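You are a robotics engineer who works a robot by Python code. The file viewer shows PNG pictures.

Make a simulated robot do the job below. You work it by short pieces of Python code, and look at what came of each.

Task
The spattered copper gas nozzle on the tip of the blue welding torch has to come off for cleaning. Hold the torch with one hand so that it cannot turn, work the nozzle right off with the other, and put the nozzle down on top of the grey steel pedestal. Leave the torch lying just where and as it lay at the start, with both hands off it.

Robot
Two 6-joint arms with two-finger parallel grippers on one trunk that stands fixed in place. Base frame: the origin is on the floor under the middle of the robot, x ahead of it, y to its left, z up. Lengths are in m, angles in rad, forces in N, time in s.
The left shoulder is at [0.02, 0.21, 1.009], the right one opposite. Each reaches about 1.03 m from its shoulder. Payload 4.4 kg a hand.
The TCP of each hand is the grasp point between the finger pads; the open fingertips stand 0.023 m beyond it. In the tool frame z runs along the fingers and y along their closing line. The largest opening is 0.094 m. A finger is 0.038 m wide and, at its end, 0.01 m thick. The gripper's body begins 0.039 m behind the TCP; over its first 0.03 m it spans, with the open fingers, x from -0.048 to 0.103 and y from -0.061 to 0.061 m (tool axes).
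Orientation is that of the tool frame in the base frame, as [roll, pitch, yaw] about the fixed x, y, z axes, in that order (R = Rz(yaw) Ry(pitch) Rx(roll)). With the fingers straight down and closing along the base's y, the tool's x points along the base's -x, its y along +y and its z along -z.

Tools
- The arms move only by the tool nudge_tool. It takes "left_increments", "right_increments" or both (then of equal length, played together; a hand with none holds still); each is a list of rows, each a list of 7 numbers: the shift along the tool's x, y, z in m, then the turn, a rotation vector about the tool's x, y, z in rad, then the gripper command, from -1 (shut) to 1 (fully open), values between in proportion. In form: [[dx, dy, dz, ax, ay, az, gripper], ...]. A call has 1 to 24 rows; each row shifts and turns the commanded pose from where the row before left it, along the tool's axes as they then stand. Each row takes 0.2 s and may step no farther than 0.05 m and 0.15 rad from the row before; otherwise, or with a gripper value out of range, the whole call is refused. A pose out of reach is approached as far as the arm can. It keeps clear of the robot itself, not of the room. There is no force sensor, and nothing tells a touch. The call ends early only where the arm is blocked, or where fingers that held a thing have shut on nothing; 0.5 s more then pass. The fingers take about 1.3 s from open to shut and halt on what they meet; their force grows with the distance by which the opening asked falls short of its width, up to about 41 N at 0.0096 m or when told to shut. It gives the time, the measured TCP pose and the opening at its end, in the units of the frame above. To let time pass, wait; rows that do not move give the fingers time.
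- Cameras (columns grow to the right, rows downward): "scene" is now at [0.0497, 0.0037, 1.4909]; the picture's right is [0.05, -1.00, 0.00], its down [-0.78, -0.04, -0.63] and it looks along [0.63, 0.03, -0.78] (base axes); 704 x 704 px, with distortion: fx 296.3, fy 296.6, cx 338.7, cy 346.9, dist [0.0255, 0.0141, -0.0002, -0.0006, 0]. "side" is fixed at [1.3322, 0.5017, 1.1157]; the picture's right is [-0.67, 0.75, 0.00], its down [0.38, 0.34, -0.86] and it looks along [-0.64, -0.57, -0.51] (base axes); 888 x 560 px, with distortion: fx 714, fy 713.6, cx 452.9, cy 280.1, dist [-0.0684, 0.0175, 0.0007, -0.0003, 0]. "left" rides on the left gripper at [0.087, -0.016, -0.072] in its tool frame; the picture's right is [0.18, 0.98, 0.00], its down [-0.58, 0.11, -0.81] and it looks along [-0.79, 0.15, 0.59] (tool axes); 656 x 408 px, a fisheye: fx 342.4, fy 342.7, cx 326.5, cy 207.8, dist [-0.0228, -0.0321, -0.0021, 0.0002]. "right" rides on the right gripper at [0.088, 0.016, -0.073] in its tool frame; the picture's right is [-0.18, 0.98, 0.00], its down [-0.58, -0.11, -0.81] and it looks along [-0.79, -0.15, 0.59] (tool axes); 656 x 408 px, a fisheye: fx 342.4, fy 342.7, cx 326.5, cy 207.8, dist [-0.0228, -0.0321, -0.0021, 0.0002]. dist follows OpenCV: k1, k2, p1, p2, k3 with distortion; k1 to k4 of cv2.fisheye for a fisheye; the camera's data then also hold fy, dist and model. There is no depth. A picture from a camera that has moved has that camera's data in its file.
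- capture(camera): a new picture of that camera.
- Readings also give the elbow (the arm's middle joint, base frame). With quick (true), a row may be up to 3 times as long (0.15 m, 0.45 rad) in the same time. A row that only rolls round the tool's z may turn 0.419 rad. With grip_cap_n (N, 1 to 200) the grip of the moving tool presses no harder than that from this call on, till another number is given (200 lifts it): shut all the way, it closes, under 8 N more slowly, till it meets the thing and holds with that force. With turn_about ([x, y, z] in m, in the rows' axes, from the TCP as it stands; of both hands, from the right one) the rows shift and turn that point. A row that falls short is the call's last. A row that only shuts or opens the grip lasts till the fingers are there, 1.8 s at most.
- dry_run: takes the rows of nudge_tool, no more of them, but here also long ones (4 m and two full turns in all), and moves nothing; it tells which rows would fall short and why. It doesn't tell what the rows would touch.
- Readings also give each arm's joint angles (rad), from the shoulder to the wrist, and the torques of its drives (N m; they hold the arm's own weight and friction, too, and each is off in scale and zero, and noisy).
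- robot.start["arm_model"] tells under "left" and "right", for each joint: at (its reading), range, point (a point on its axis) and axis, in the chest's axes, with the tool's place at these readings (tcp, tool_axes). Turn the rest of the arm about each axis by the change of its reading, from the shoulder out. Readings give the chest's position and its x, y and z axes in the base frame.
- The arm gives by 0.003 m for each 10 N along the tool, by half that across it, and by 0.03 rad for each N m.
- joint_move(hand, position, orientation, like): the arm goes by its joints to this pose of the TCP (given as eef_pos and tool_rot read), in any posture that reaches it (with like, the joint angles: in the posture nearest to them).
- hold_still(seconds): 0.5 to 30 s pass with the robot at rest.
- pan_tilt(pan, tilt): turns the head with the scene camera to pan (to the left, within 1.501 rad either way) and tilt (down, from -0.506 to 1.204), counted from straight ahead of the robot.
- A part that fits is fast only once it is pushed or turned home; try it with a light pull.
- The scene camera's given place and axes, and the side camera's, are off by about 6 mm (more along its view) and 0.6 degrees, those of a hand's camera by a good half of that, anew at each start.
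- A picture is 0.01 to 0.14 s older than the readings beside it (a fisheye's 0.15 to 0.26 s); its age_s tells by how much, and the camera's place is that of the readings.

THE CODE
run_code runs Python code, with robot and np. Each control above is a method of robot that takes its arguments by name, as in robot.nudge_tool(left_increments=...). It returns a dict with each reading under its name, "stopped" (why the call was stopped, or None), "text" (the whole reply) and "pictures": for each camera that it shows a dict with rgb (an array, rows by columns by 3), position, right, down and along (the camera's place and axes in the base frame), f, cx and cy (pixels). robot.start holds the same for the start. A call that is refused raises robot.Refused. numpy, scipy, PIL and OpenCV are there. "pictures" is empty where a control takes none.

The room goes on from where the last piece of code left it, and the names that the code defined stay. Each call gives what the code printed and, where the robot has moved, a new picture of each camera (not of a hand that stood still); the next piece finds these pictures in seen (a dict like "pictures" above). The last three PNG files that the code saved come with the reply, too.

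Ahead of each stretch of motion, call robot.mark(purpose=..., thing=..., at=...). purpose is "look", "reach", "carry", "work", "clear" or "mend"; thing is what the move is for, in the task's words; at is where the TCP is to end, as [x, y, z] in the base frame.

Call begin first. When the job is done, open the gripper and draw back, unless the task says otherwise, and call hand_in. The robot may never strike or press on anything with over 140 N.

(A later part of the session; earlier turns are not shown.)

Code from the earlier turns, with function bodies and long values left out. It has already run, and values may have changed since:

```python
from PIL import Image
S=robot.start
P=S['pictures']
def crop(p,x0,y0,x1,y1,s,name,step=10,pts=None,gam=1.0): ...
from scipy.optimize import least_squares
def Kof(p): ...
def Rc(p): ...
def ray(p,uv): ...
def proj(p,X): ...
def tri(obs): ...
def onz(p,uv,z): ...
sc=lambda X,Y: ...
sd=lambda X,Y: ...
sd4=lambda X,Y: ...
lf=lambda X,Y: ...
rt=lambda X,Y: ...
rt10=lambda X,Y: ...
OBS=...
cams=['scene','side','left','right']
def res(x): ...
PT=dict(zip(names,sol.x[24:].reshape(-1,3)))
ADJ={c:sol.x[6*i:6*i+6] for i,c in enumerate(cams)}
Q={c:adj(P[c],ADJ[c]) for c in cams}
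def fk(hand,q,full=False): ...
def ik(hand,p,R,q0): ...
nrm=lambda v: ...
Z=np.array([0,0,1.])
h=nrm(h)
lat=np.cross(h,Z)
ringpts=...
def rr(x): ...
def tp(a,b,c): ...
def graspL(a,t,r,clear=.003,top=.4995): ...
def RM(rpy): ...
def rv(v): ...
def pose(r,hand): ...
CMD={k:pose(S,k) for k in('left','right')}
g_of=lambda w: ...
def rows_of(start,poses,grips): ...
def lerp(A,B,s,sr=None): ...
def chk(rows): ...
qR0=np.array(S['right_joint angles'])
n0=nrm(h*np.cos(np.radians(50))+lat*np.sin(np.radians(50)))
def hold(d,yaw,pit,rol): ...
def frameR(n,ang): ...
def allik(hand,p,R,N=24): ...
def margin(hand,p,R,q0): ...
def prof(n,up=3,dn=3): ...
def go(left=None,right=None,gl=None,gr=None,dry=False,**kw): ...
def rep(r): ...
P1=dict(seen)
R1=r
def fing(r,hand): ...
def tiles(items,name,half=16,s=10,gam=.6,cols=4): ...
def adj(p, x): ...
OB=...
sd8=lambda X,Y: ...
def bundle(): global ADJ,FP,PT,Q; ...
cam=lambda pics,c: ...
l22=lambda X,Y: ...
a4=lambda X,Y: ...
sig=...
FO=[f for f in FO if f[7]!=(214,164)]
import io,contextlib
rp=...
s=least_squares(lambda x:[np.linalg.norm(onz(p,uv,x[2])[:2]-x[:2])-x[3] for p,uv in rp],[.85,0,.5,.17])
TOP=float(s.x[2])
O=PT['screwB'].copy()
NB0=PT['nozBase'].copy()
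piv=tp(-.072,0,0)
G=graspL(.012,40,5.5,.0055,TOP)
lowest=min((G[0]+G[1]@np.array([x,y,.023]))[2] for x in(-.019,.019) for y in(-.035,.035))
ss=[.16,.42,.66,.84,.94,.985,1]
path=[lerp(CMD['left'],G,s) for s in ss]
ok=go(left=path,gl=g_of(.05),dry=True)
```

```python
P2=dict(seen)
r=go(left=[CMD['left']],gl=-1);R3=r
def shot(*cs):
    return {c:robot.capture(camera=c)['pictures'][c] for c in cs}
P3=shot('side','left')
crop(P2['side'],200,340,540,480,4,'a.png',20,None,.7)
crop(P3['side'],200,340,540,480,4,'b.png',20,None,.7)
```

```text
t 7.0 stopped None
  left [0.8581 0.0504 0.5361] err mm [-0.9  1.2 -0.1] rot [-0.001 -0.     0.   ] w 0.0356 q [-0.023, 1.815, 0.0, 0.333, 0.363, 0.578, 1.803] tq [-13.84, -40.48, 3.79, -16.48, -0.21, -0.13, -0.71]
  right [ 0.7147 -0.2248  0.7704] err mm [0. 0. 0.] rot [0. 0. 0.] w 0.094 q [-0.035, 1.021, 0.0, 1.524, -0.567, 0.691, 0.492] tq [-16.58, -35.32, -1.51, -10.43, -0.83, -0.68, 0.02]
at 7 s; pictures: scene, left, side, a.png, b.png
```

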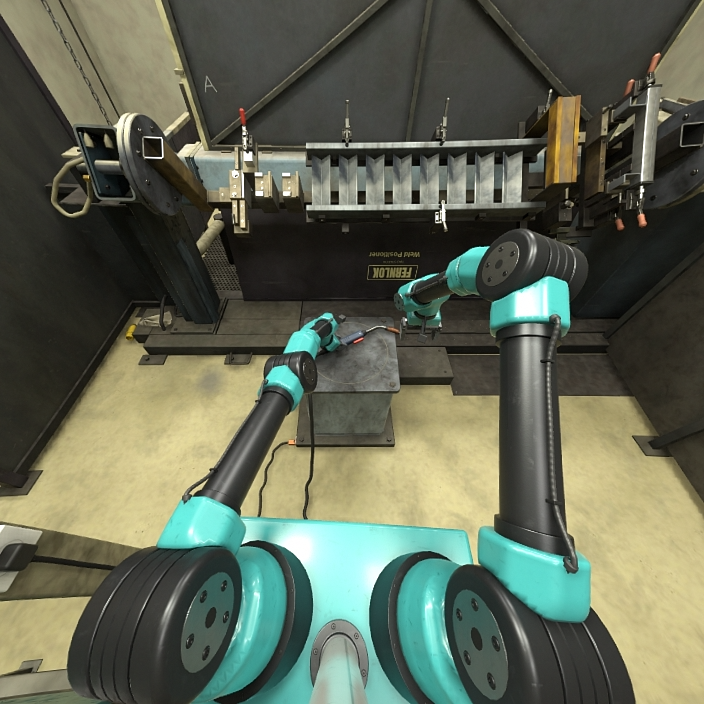

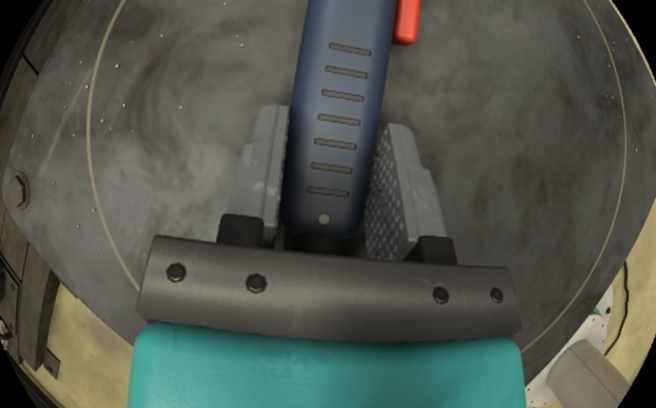

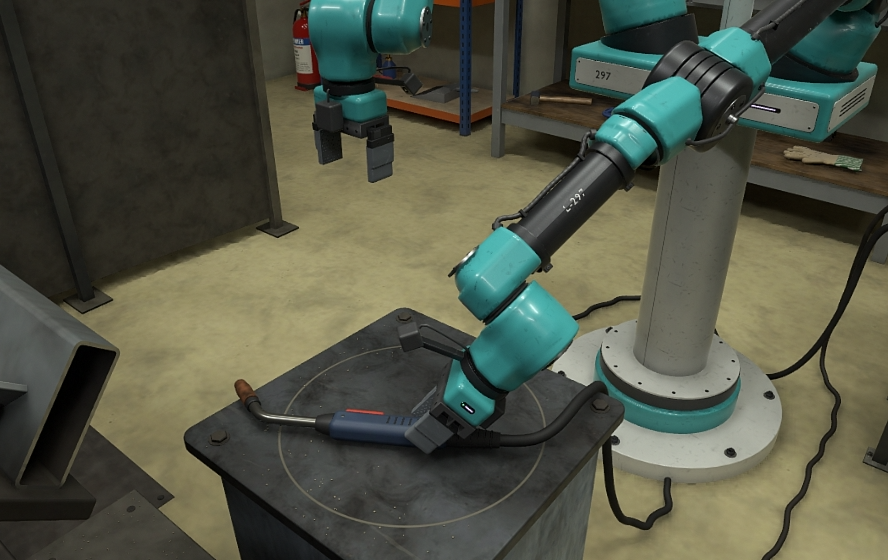

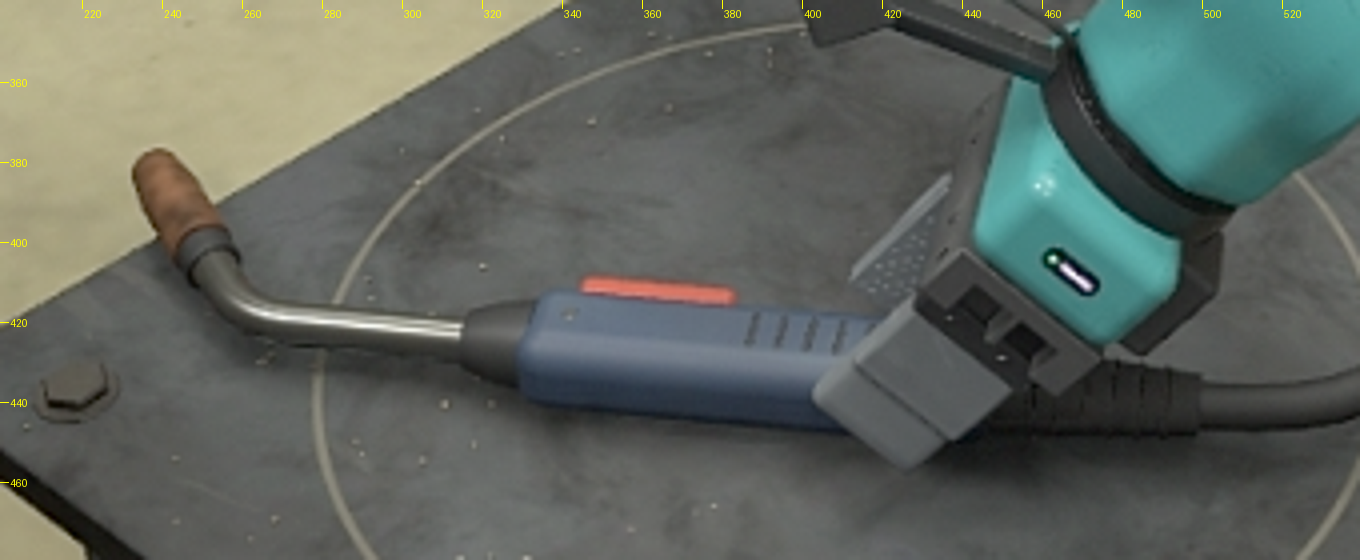

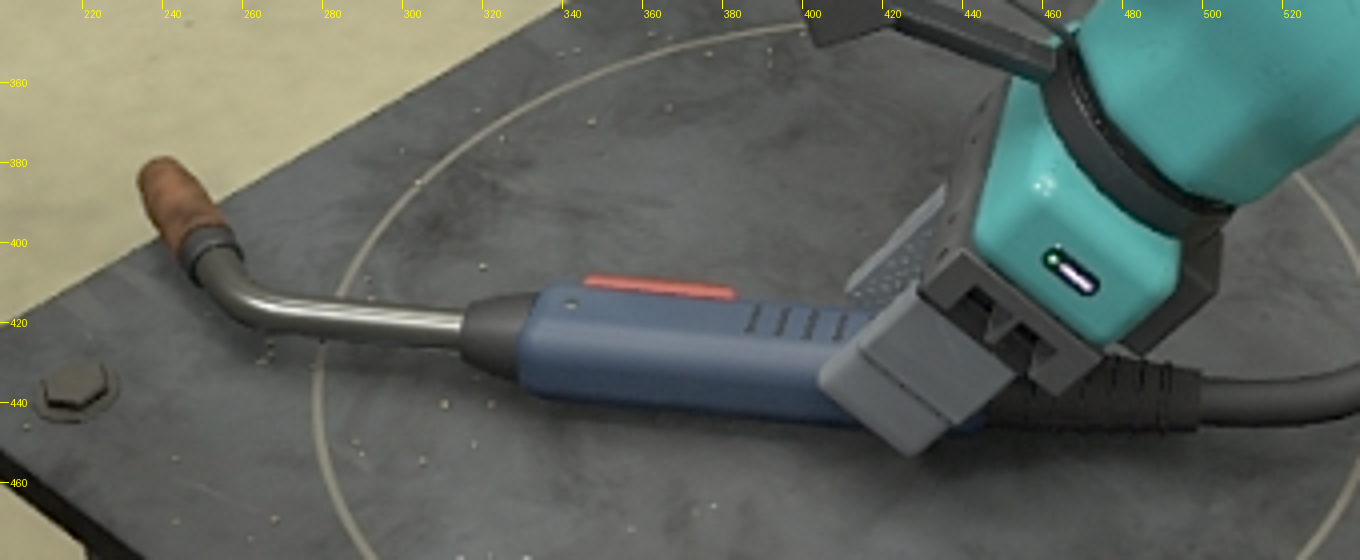

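```python
qG=np.array(R3['left_joint angles'])
def hold(d,yaw,pit,rol):
    R=rv(Z*np.radians(yaw))@rv(lat*np.radians(pit))@rv(h*np.radians(rol))
    f=lambda X:piv+np.array(d)+R@(X-piv)
    R6=rv(-h*np.radians(5.5))
    return (f(O+R6@(G[0]-O)),R@R6@G[1]),f(NB0),R@n0
def track(hand,path,q):
    out=[];E=0
    for p in path: q,e=ik(hand,*p,q);out.append(q);E=max(E,e)
    return np.array(out),E
for d,yaw,pit,rol in[((-.05,0,.03),-12,15,-10),((-.06,0,.03),-8,18,-10),((-.05,0,.03),-12,20,-5),((-.04,0,.03),-15,20,-5),((-.06,0.01,.03),-10,20,-10),((-.05,0.0,.025),-10,22,-10)]:
    L,nb,n=hold(d,yaw,pit,rol)
    ql,el=track('left',[lerp(G,L,s) for s in np.linspace(0,1,10)],qG)
    tc=nb+.035*n
    print(d,yaw,pit,rol,'nb',nb,'n',n,'low',round((tc+.06*n)[2]-.115*np.sqrt(1-n[2]**2),3));print('   L',ql[-1],round(el,4),ql[:,3].min())
    # least-rotation frame from the start
    z0=CMD['right'][1][:,2];ax=np.cross(z0,-n);Rm=rv(nrm(ax)*np.arccos(z0@-n))@CMD['right'][1]
    pre=(tc+.075*n,Rm)
    qr,er=track('right',[lerp(CMD['right'],pre,s) for s in np.linspace(0,1,15)]+[(tc,Rm)],qR0)
    print('   R',qr[-2],qr[-1],round(er,4),'min j6',qr[:,5].min().round(2),'cam dir at j7=2.9',(Rm@rv([0,0,2.9-qr[-1][6]]))[:,0])
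```

```text
(-0.05, 0, 0.03) -12 15 -10 nb [ 0.8534 -0.1813  0.6348] n [-0.4837 -0.8241  0.2949] low 0.553
   L [0.0639 1.6304 0.     0.613  0.8164 0.9113 1.3696] 0.0 0.33547158618111933
   R [ 0.3658  1.4037  0.      0.7963  1.1822  1.0474 -1.1861] [ 0.287   1.5348  0.      0.599   1.1747  1.0124 -1.0858] 0.0 min j6 0.49 cam dir at j7=2.9 [ 0.7742 -0.5599 -0.295 ]
(-0.06, 0, 0.03) -8 18 -10 nb [ 0.862  -0.1698  0.651 ] n [-0.432  -0.8412  0.3251] low 0.573
   L [0.0852 1.5872 0.     0.7183 0.947  0.85   1.2634] 0.0 0.33547158618111933
   R [ 0.3299  1.4029  0.      0.7331  1.0978  1.0729 -1.0347] [ 0.2543  1.5396  0.      0.5337  1.0881  1.0439 -0.9364] 0.0 min j6 0.54 cam dir at j7=2.9 [ 0.8354 -0.5091 -0.2071]
(-0.05, 0, 0.03) -12 20 -5 nb [ 0.8501 -0.1739  0.6593] n [-0.4937 -0.8224  0.2826] low 0.576
   L [0.0882 1.5922 0.     0.7048 0.9742 0.8618 1.1535] 0.0 0.33547158618111933
   R [ 0.354   1.3461  0.      0.8856  1.2233  1.0278 -1.2331] [ 0.2746  1.4675  0.      0.7087  1.2235  0.9864 -1.1456] 0.0 min j6 0.48 cam dir at j7=2.9 [ 0.7495 -0.5672 -0.3413]
(-0.04, 0, 0.03) -15 20 -5 nb [ 0.8446 -0.178   0.6593] n [-0.5361 -0.7955  0.2826] low 0.576
   L [0.0827 1.6303 0.     0.6082 0.9109 0.933  1.2081] 0.0 0.33547158618111933
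   R [ 0.3644  1.3139  0.      0.9736  1.2917  0.9807 -1.3579] [ 0.284   1.4341  0.      0.7953  1.2915  0.937  -1.2687] 0.0 min j6 0.44 cam dir at j7=2.9 [ 0.6857 -0.6056 -0.4038]
(-0.06, 0.01, 0.03) -10 20 -10 nb [ 0.8502 -0.1598  0.6617] n [-0.4658 -0.8149  0.3448] low 0.587
   L [0.1055 1.589  0.     0.7034 0.9534 0.9108 1.2299] 0.0 0.33547158618111933
   R [ 0.3167  1.3205  0.      0.9102  1.1626  0.976  -1.1634] [ 0.2413  1.4485  0.      0.7314  1.1576  0.9405 -1.077 ] 0.0 min j6 0.5 cam dir at j7=2.9 [ 0.7718 -0.5648 -0.2921]
(-0.05, 0.0, 0.025) -10 22 -10 nb [ 0.8585 -0.1659  0.6672] n [-0.4708 -0.8036  0.3641] low 0.595
   L [0.1019 1.633  0.     0.6171 0.9676 0.9477 1.2473] 0.0 0.33547158618111933
   R [ 0.3102  1.3127  0.      0.8926  1.1359  0.9615 -1.1321] [ 0.2365  1.446   0.      0.7056  1.1243  0.9296 -1.0405] 0.0 min j6 0.5 cam dir at j7=2.9 [ 0.7827 -0.5709 -0.2478]
at 7 s; pictures: none, as the robot has not moved
```

```python
HP=((-.06,.01,.035),-10,20,-10)
L,nb,n=hold(*HP)
z0=CMD['right'][1][:,2];tiltv=nrm(np.cross(z0,-n))*np.arccos(z0@-n)
R0r=CMD['right'][1].copy();p0r=CMD['right'][0].copy()
N=24;ss=prof(N,2,2)
e1=nb+.14*n
pathR=[(p0r+(e1-p0r)*s+np.array([0,-.03,0])*np.sin(np.pi*s),rv(tiltv*s)@R0r@rv([0,0,2.4*s])) for s in ss]
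def liftpose(s):
    p,R=lerp(G,L,s);return (p+Z*.012*np.sin(np.pi*s**.7),R)
sl=list(prof(18,5,5))+[1.]*6
pathL=[liftpose(min(s,1)) for s in sl]
gr=[1+(g_of(.05)-1)*s for s in ss]
# clearance right hand <-> nozzle
tipL=L[1].T@(nb+.06*n-L[0]);baseL=L[1].T@(nb-L[0])
hp=np.array([[.088,.016,-.073],[0,.05,.023],[0,-.05,.023],[0,0,.023],[-.04,0,-.05],[0,.06,-.04],[0,-.06,-.04]])
cl=min(np.linalg.norm(pr+hp@Rr.T-(pl+Rl@t),axis=1).min() for (pl,Rl),(pr,Rr) in zip(pathL,pathR) for t in(tipL,baseL));print('clear',cl)
print([round((pl+Rl@tipL)[2],3) for pl,Rl in pathL[:8]])
qr,er=track('right',pathR,qR0);print(qr[::4],qr[-1],er)
ok=go(left=pathL,right=pathR,gr=gr,dry=True)
if ok and cl>.045:
    robot.mark(purpose='carry',thing='blue welding torch',at=L[0].tolist())
    r=go(left=pathL,right=pathR,gr=gr);R4=r
```

```text
clear 0.05700000000000009
[np.float64(0.512), np.float64(0.519), np.float64(0.528), np.float64(0.539), np.float64(0.552), np.float64(0.567), np.float64(0.582), np.float64(0.595)]
[[-0.0293  1.0165  0.      1.529  -0.5543  0.6739  0.5153]
 [ 0.0399  1.0124  0.      1.4826 -0.2941  0.5491  0.6218]
 [ 0.1187  1.0336  0.      1.3728  0.1279  0.5301  0.6125]
 [ 0.2007  1.0761  0.      1.2508  0.5268  0.6132  0.6473]
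 [ 0.2713  1.1379  0.      1.1408  0.8323  0.7478  0.8017]
 [ 0.3245  1.2189  0.      1.0321  1.0618  0.9076  1.058 ]] [0.345  1.2665 0.     0.9723 1.156  0.9932 1.2169] 5.279173724892347e-09
{'left_increments': (24, np.float64(0.0084), np.float64(0.0377)), 'right_increments': (24, np.float64(0.0076), np.float64(0.1223))}
every row is in reach
t 12.3 stopped None
  left [0.7858 0.0687 0.5985] err mm [-0.5  3.  -0. ] rot [0.004 0.004 0.   ] w 0.0356 q [0.103, 1.58, 0.0, 0.712, 0.948, 0.908, 1.237] tq [-15.29, -44.93, 3.78, -15.46, 1.56, 1.42, -0.67]
  right [ 0.7856 -0.2754  0.7151] err mm [ 0.6 -1.5  0.1] rot [0.    0.003 0.001] w 0.0515 q [0.346, 1.272, 0.0, 0.96, 1.15, 0.997, 1.229] tq [-16.64, -40.82, -1.34, -10.11, 0.39, 0.03, 0.05]
at 12 s; pictures: scene, right, left, side
```

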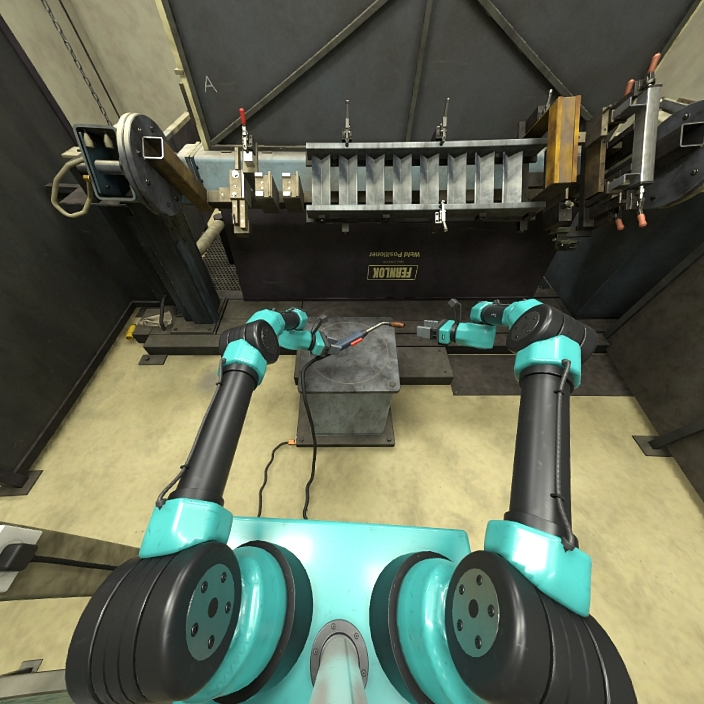

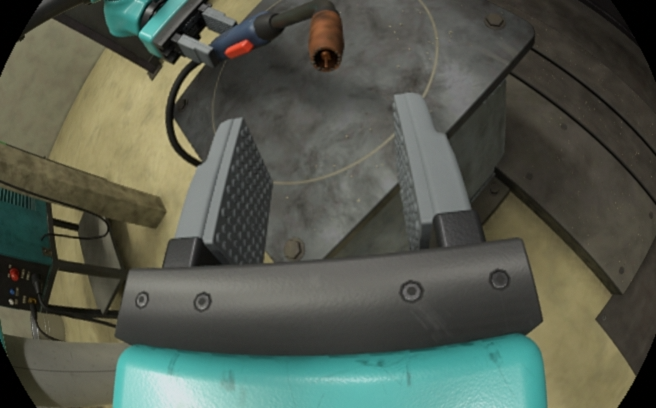

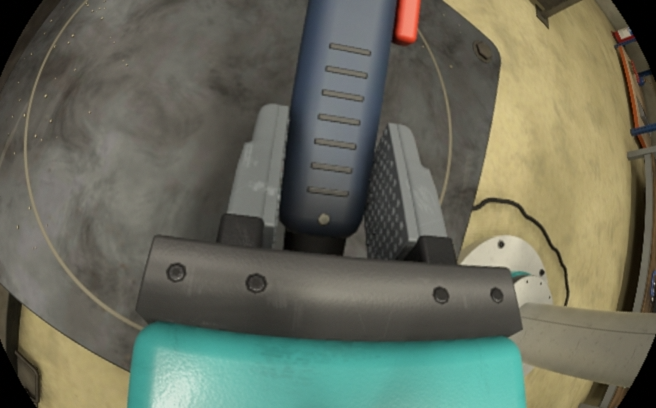

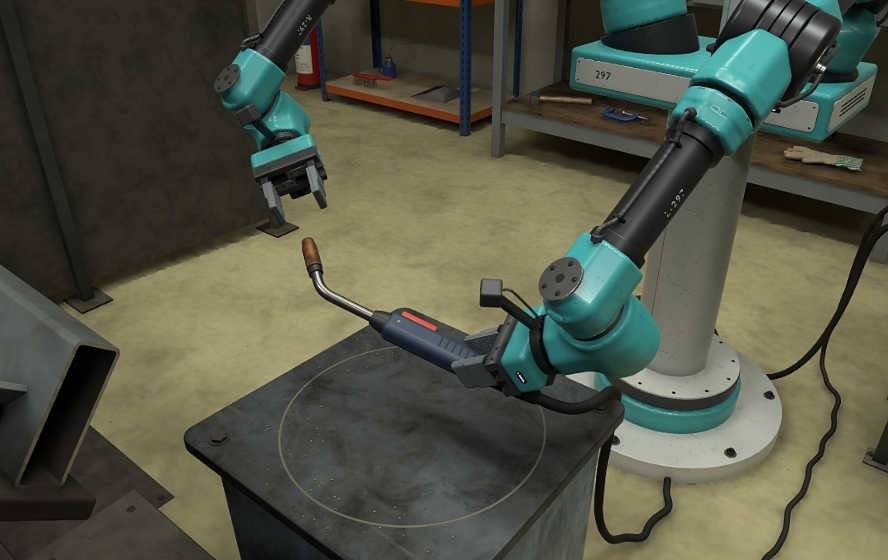

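```python
P4=dict(seen)
def ring(c,n,r,k=24):
    F=frameR(n,0);return np.array([c+r*(F[:,0]*np.cos(a)+F[:,1]*np.sin(a)) for a in np.linspace(0,2*np.pi,k,endpoint=False)])
ax=np.array([nb,nb+.052*n])
crop(P4['right'],280,0,370,85,12,'a.png',10,proj(cam(P4,'right'),ax),.7)
crop(P4['side'],255,170,365,310,8,'b.png',10,proj(cam(P4,'side'),np.r_[ax,fing(R4,'right')]),.8)
crop(P4['scene'],360,305,450,350,14,'c.png',10,proj(cam(P4,'scene'),np.r_[ax,fing(R4,'right')]),.8)
```

```text
at 12 s; pictures: a.png, b.png, c.png
```

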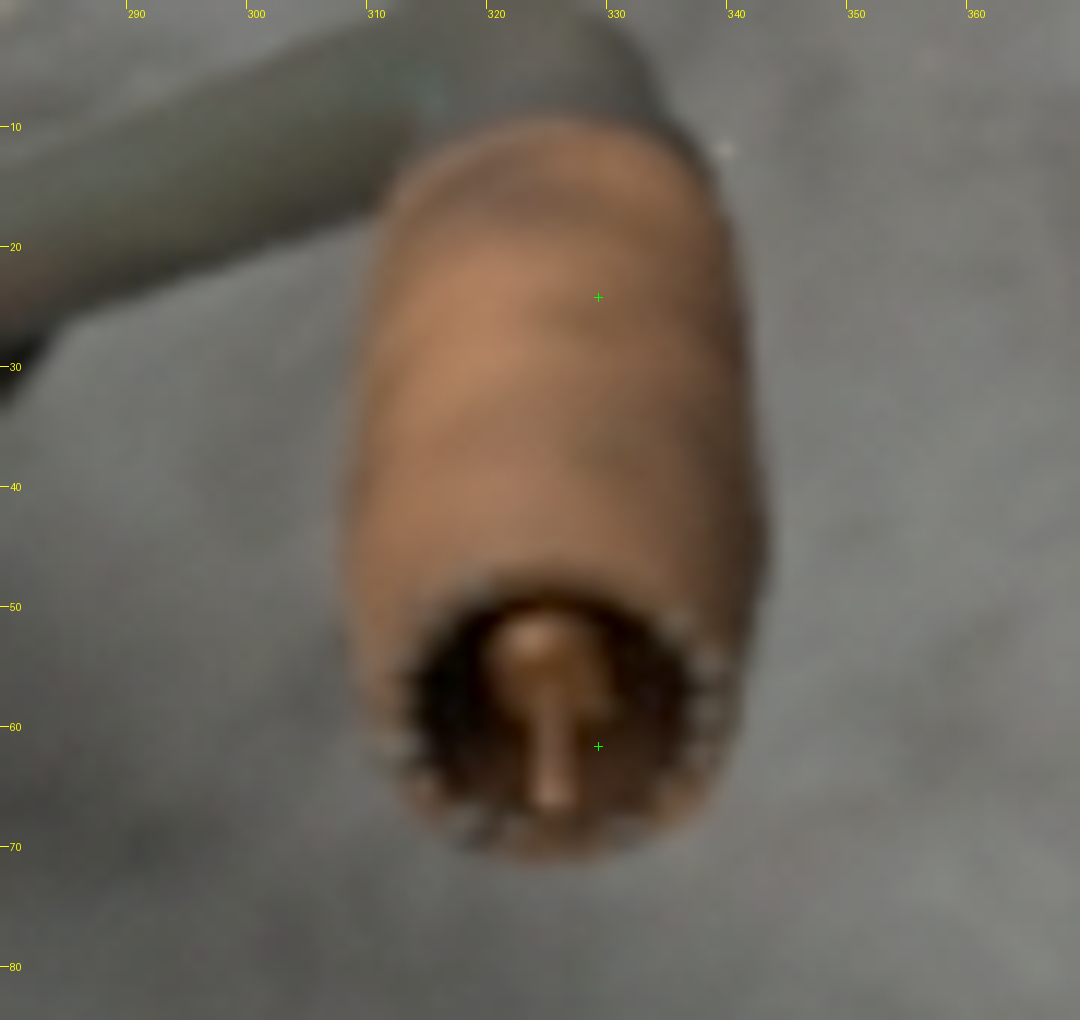

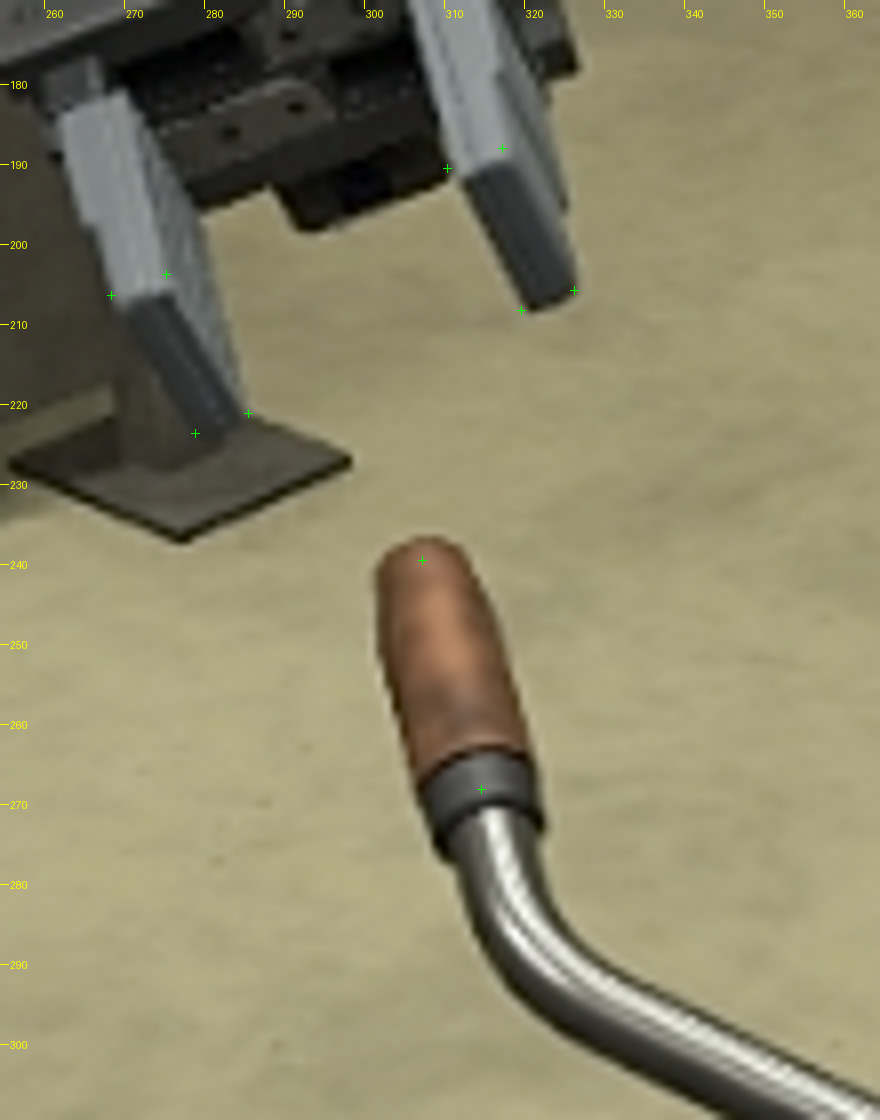

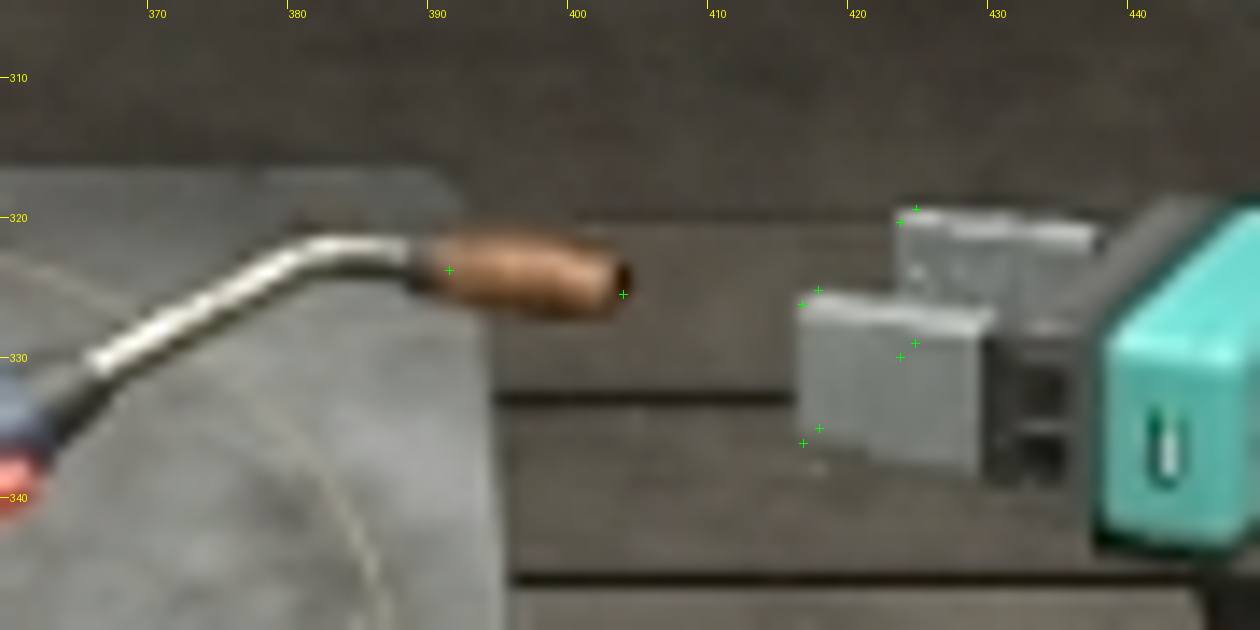

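```python
tiles([(P4['right'],(494,20)),(P4['right'],(293,249)),(P4['right'],(184,104)),(P4['right'],(243,118)),(P4['right'],(393,94)),(P4['right'],(273,181)),(P4['left'],(483,50))],'a.png')
s8=lambda X,Y:(255+X/8-.5,170+Y/8-.5)
NO={'hTip':{'right':(325.5,58.3),'side':(307.0,240.9),'scene':(403.9,324.6)},'hBase':{'right':(325.8,22.2),'side':(314.0,267.4),'scene':(390.4,323.2)}}
T={}
for k,o in NO.items():
    T[k],e=tri([(cam(P4,c),uv) for c,uv in o.items()]);print(k,T[k],e)
print(nb,n,nrm(T['hTip']-T['hBase']),np.linalg.norm(T['hTip']-T['hBase']))
```

```text
hTip [ 0.8277 -0.2005  0.6858] [[3.1, -1.3], [0.1, -1.3], [-0.3, 0.4]]
hBase [ 0.8513 -0.1567  0.6686] [[0.7, -2.2], [1.4, 0.6], [0.4, 0.1]]
[ 0.8502 -0.1598  0.6667] [-0.4658 -0.8149  0.3448] [-0.4494 -0.8314  0.3269] 0.052662639422886154
at 12 s; pictures: a.png
```

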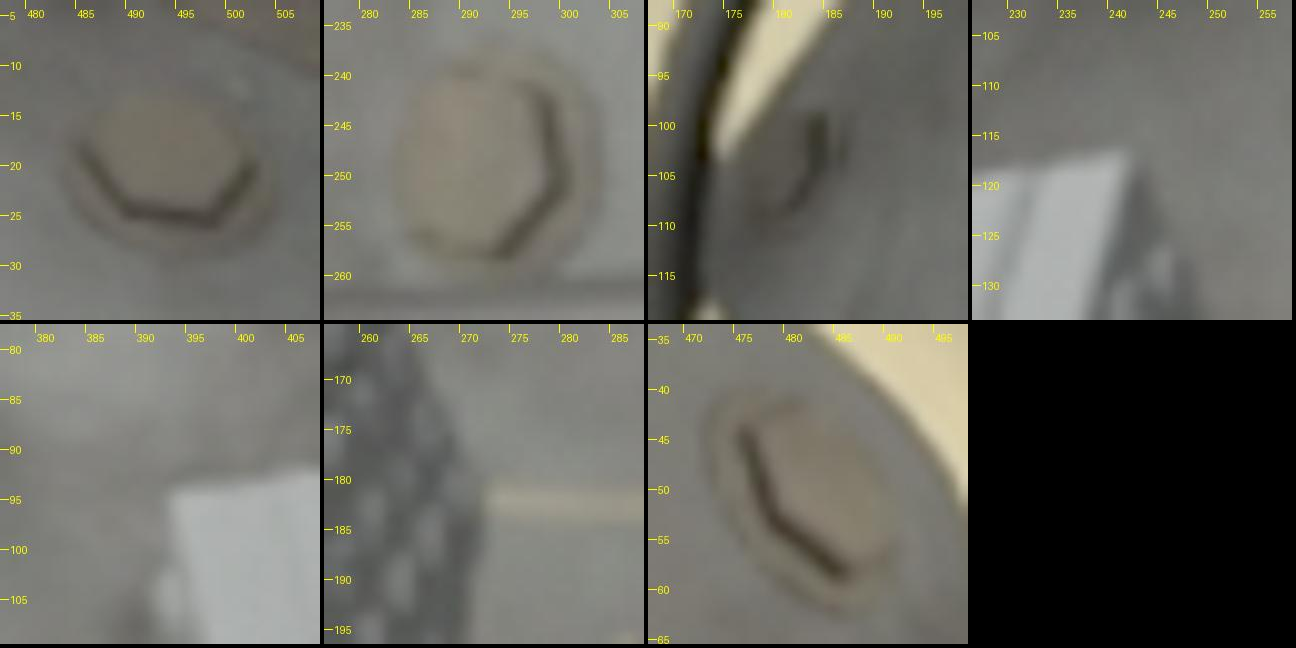

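```python
OB+=[(k,c,P4[c],uv,.8) for k in NO for c,uv in NO[k].items()]
OB+=[('boltFR','right',P4['right'],(494.2,18.7),1.),('boltNR','right',P4['right'],(291.5,249),1.),('boltNL','right',P4['right'],(180.5,102.5),1.5),('boltNR','left',P4['left'],(483.3,49.3),1.)]
FO+=[(R4,'right',1,-1,0,'right',P4['right'],(242.5,116.3),.7),(R4,'right',1,1,0,'right',P4['right'],(393.2,94),.7),(R4,'right',-1,-1,0,'right',P4['right'],(273,181),1.5),
(R4,'right',1,1,0,'side',P4['side'],s8(173,290),1.),(R4,'right',1,-1,0,'side',P4['side'],s8(458,177),1.),(R4,'right',-1,-1,0,'side',P4['side'],s8(527,315),1.),(R4,'right',-1,1,0,'side',P4['side'],s8(249,420),1.)]
with contextlib.redirect_stdout(io.StringIO()) as f: bundle()
print(f.getvalue().split('\n')[0])
nm=nrm(PT['hTip']-PT['hBase']);print(PT['hTip'],PT['hBase'],nm)
n1=nrm(nm+n);mid=(PT['hTip']+PT['hBase'])/2;nb1=mid-.026*n1
def sync(r,*hands):
    for k in hands: CMD[k]=pose(r,k)
def align(R,z):
    a=np.cross(R[:,2],z);return rv(a/np.linalg.norm(a)*np.arcsin(np.linalg.norm(a)))@R
sync(R4,'right')
A=CMD['right'];B=(nb1+.078*n1,align(A[1],-n1)@rv([0,0,2.85-1.229]))
path=[lerp(A,B,s) for s in prof(14,2,2)]
if go(right=path,dry=True):
    robot.mark(purpose='reach',thing='copper gas nozzle',at=(nb1+.033*n1).tolist())
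    r=go(right=path);R5=r
```

```text
71.21631966270297 {'scene': array([ 0.0003, -0.0002, -0.0056,  0.0068, -0.0033,  0.004 ]), 'side': array([-0.0006,  0.0013, -0.0049,  0.0054,  0.0063,  0.0036]), 'left': array([-0.0022, -0.0006, -0.0099, -0.0008,  0.0084, -0.0059]), 'right': array([ 0.0019,  0.001 ,  0.0021,  0.0001, -0.0018, -0.0049])} [-0.0007  0.0008 -0.0001] 8.352046151330534
[ 0.8263 -0.2015  0.6843] [ 0.8496 -0.1607  0.6678] [-0.4685 -0.819   0.3313]
{'right_increments': (14, np.float64(0.0052), np.float64(0.1351))}
every row is in reach
t 15.3 stopped None
  left [0.7858 0.0687 0.5985] err mm [-0.5  3.  -0. ] rot [0.004 0.004 0.   ] w 0.0356 q [0.103, 1.58, 0.0, 0.712, 0.948, 0.908, 1.237] tq [-15.58, -44.12, 3.86, -15.54, 1.49, 1.42, -0.68]
  right [ 0.8144 -0.2215  0.6925] err mm [ 0.7  2.1 -1.1] rot [ 0.004 -0.009 -0.005] w 0.0515 q [0.284, 1.368, 0.0, 0.846, 1.182, 0.962, 2.878] tq [-15.8, -39.69, -0.66, -8.81, 0.67, -0.02, -0.08]
at 15 s; pictures: scene, right, side
```

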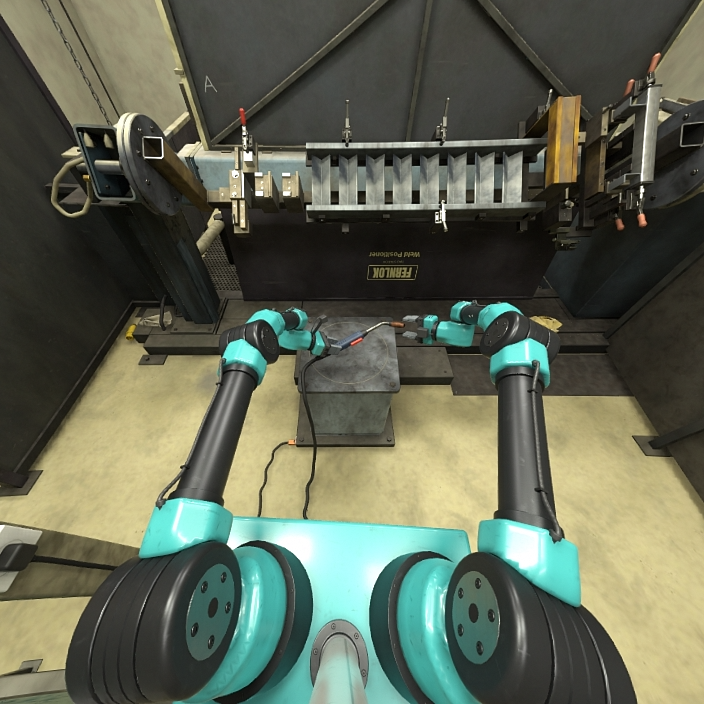

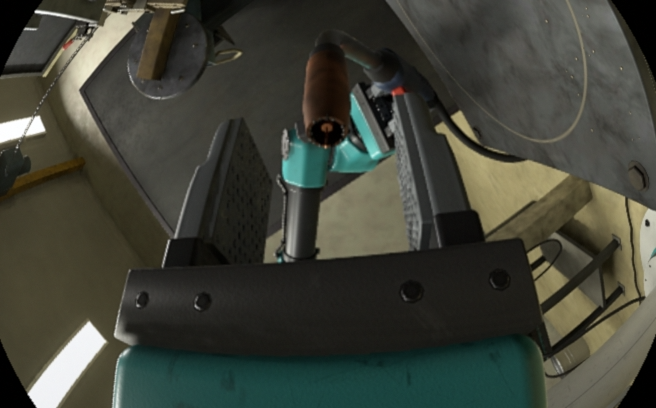

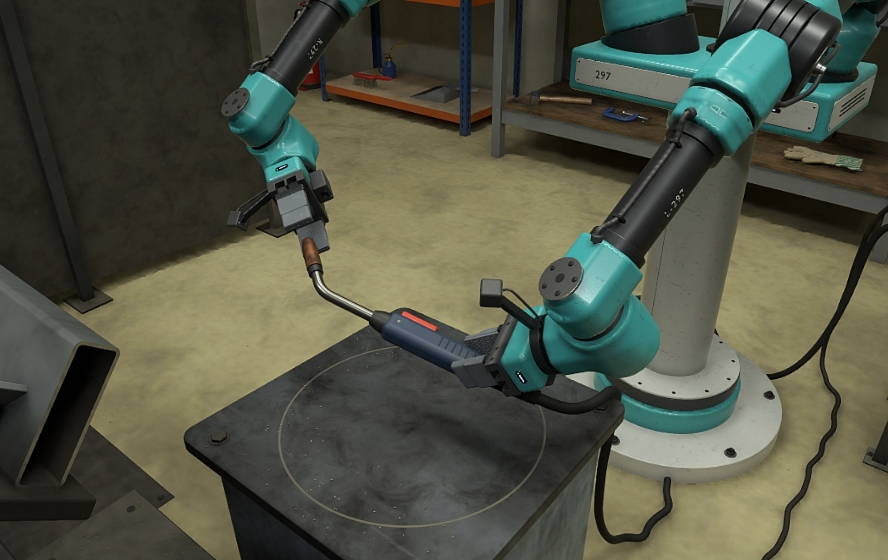

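```python
P5=dict(seen);p5,Rr5=pose(R5,'right')
axp=np.array([p5+Rr5[:,2]*z for z in(.0,.023,.05,.075)])
crop(P5['right'],270,25,390,160,8,'a.png',10,proj(cam(P5,'right'),axp),.55)
crop(P5['side'],265,180,350,300,10,'b.png',10,proj(cam(P5,'side'),np.r_[axp,fing(R5,'right')]),.7)
```

```text
at 15 s; pictures: a.png, b.png
```

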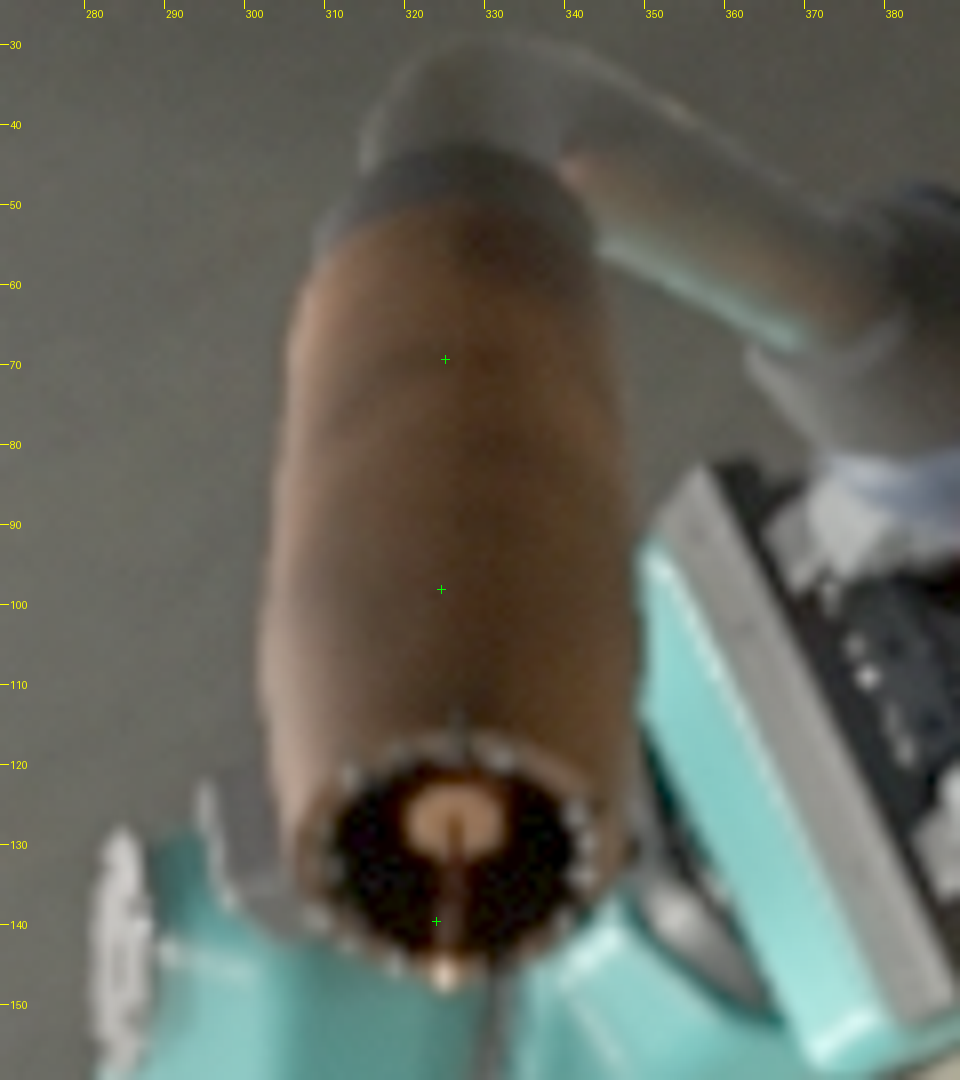

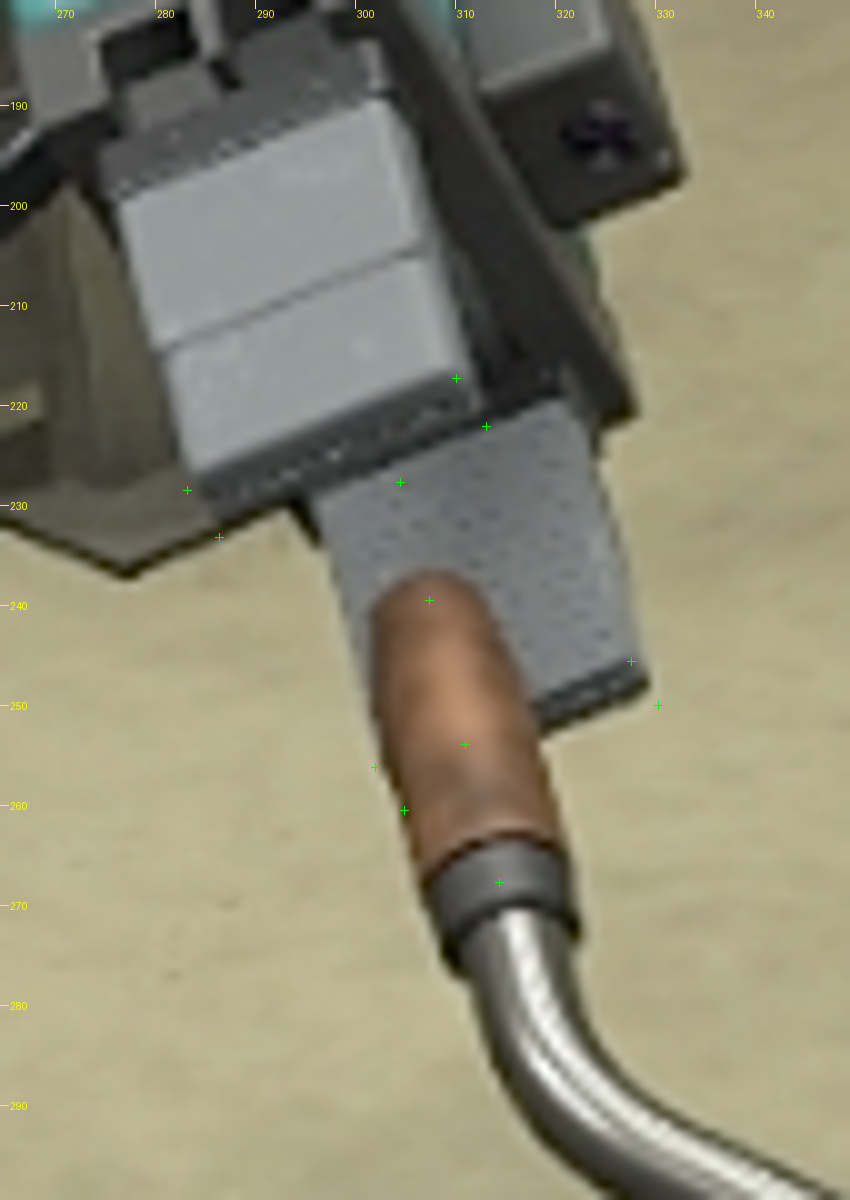

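```python
tl={}
for k,a,b in(('tip',(326.2,131.5),(307.0,242.3)),('base',(326.0,67.0),(314.0,268.8))):
    X,e=tri([(cam(P5,'right'),a),(cam(P5,'side'),b)]);tl[k]=Rr5.T@(X-p5);print(k,tl[k],e)
    o,d=ray(cam(P5,'right'),a);o=Rr5.T@(o-p5);d=Rr5.T@d;tl[k]=o+d*(tl[k][0]-o[0])/d[0];print('  on hand ray',tl[k])
m=(tl['tip']+tl['base'])/2
sync(R5,'right');A=CMD['right']
B=(p5+Rr5@np.array([m[0],m[1],m[2]+.026-.033]),Rr5)
if np.abs(m[:2]).max()<.003:
    r=go(right=[lerp(A,B,s) for s in prof(5,2,2)],gr=[g_of(w) for w in(.05,.046,.042,.038,.034)])
    r=go(right=[B],gr=-1);R6=r
    P6=shot('right','side','left')
    crop(P6['right'],240,60,410,240,6,'a.png',10,None,.55)
    crop(P6['side'],265,200,350,300,10,'b.png',10,None,.7)
    print(r['text'])
```

```text
tip [0.0016 0.0012 0.0259] [[0.2, -0.6], [0.1, -0.2]]
  on hand ray [0.0016 0.0011 0.0256]
base [0.001  0.0006 0.0758] [[0.0, -0.2], [0.0, -0.1]]
  on hand ray [0.001  0.0006 0.0756]
t 16.7 stopped None
  left [0.7858 0.0687 0.5985] err mm [-0.5  3.  -0. ] rot [0.004 0.004 0.   ] w 0.0356 q [0.103, 1.58, 0.0, 0.712, 0.948, 0.908, 1.237] tq [-15.23, -44.92, 3.55, -15.59, 1.36, 1.43, -0.6]
  right [ 0.8339 -0.1893  0.6772] err mm [-1.8 -2.5  0.3] rot [-0.001  0.003  0.002] w 0.0344 q [0.241, 1.452, 0.0, 0.723, 1.168, 0.949, 2.943] tq [-16.1, -40.23, -2.88, -10.71, 0.6, -0.11, -0.1]
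t 17.5 stopped None
  left [0.7856 0.0688 0.5984] err mm [-0.7  3.1 -0.1] rot [ 0.007  0.004 -0.   ] w 0.0356 q [0.103, 1.58, 0.0, 0.714, 0.944, 0.906, 1.239] tq [-16.03, -45.06, 3.83, -15.89, 1.76, 1.48, -0.55]
  right [ 0.834  -0.1894  0.6772] err mm [-1.7 -2.6  0.3] rot [-0.002  0.003  0.004] w 0.0182 q [0.241, 1.45, 0.0, 0.723, 1.166, 0.948, 2.941] tq [-16.81, -39.08, -0.89, -9.48, 0.45, 0.03, 0.15]
clock: 17.5
left_eef_pos: [0.7856, 0.0688, 0.5984]
left_tool_rot: [2.821, -1.021, -0.94]
left_grip_width: 0.0356
left_joint angles: [0.103, 1.58, 0.0, 0.714, 0.944, 0.906, 1.239]
left_joint torques: [-16.03, -45.06, 3.83, -15.89, 1.76, 1.48, -0.55]
left_elbow: [0.4857, 0.2392, 0.9492]
right_eef_pos: [0.834, -0.1894, 0.6772]
right_tool_rot: [-1.932, 0.337, -0.646]
right_grip_width: 0.0182
right_joint angles: [0.241, 1.45, 0.0, 0.723, 1.166, 0.948, 2.941]
right_joint torques: [-16.81, -39.08, -0.89, -9.48, 0.45, 0.03, 0.15]
right_elbow: [0.4776, -0.3187, 0.9847]
right joints allow a turn about the tool's z of: [0.0, -5.934]
chest position: [0.001, -0.0004, 1.0085]
chest axes: [[1.0, 0.0, -0.0001], [0.0, 1.0, 0.0], [0.0001, 0.0, 1.0]]
head pan, tilt: [0.047, 0.89]
at 18 s; pictures: scene, right, side, a.png, b.png
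```

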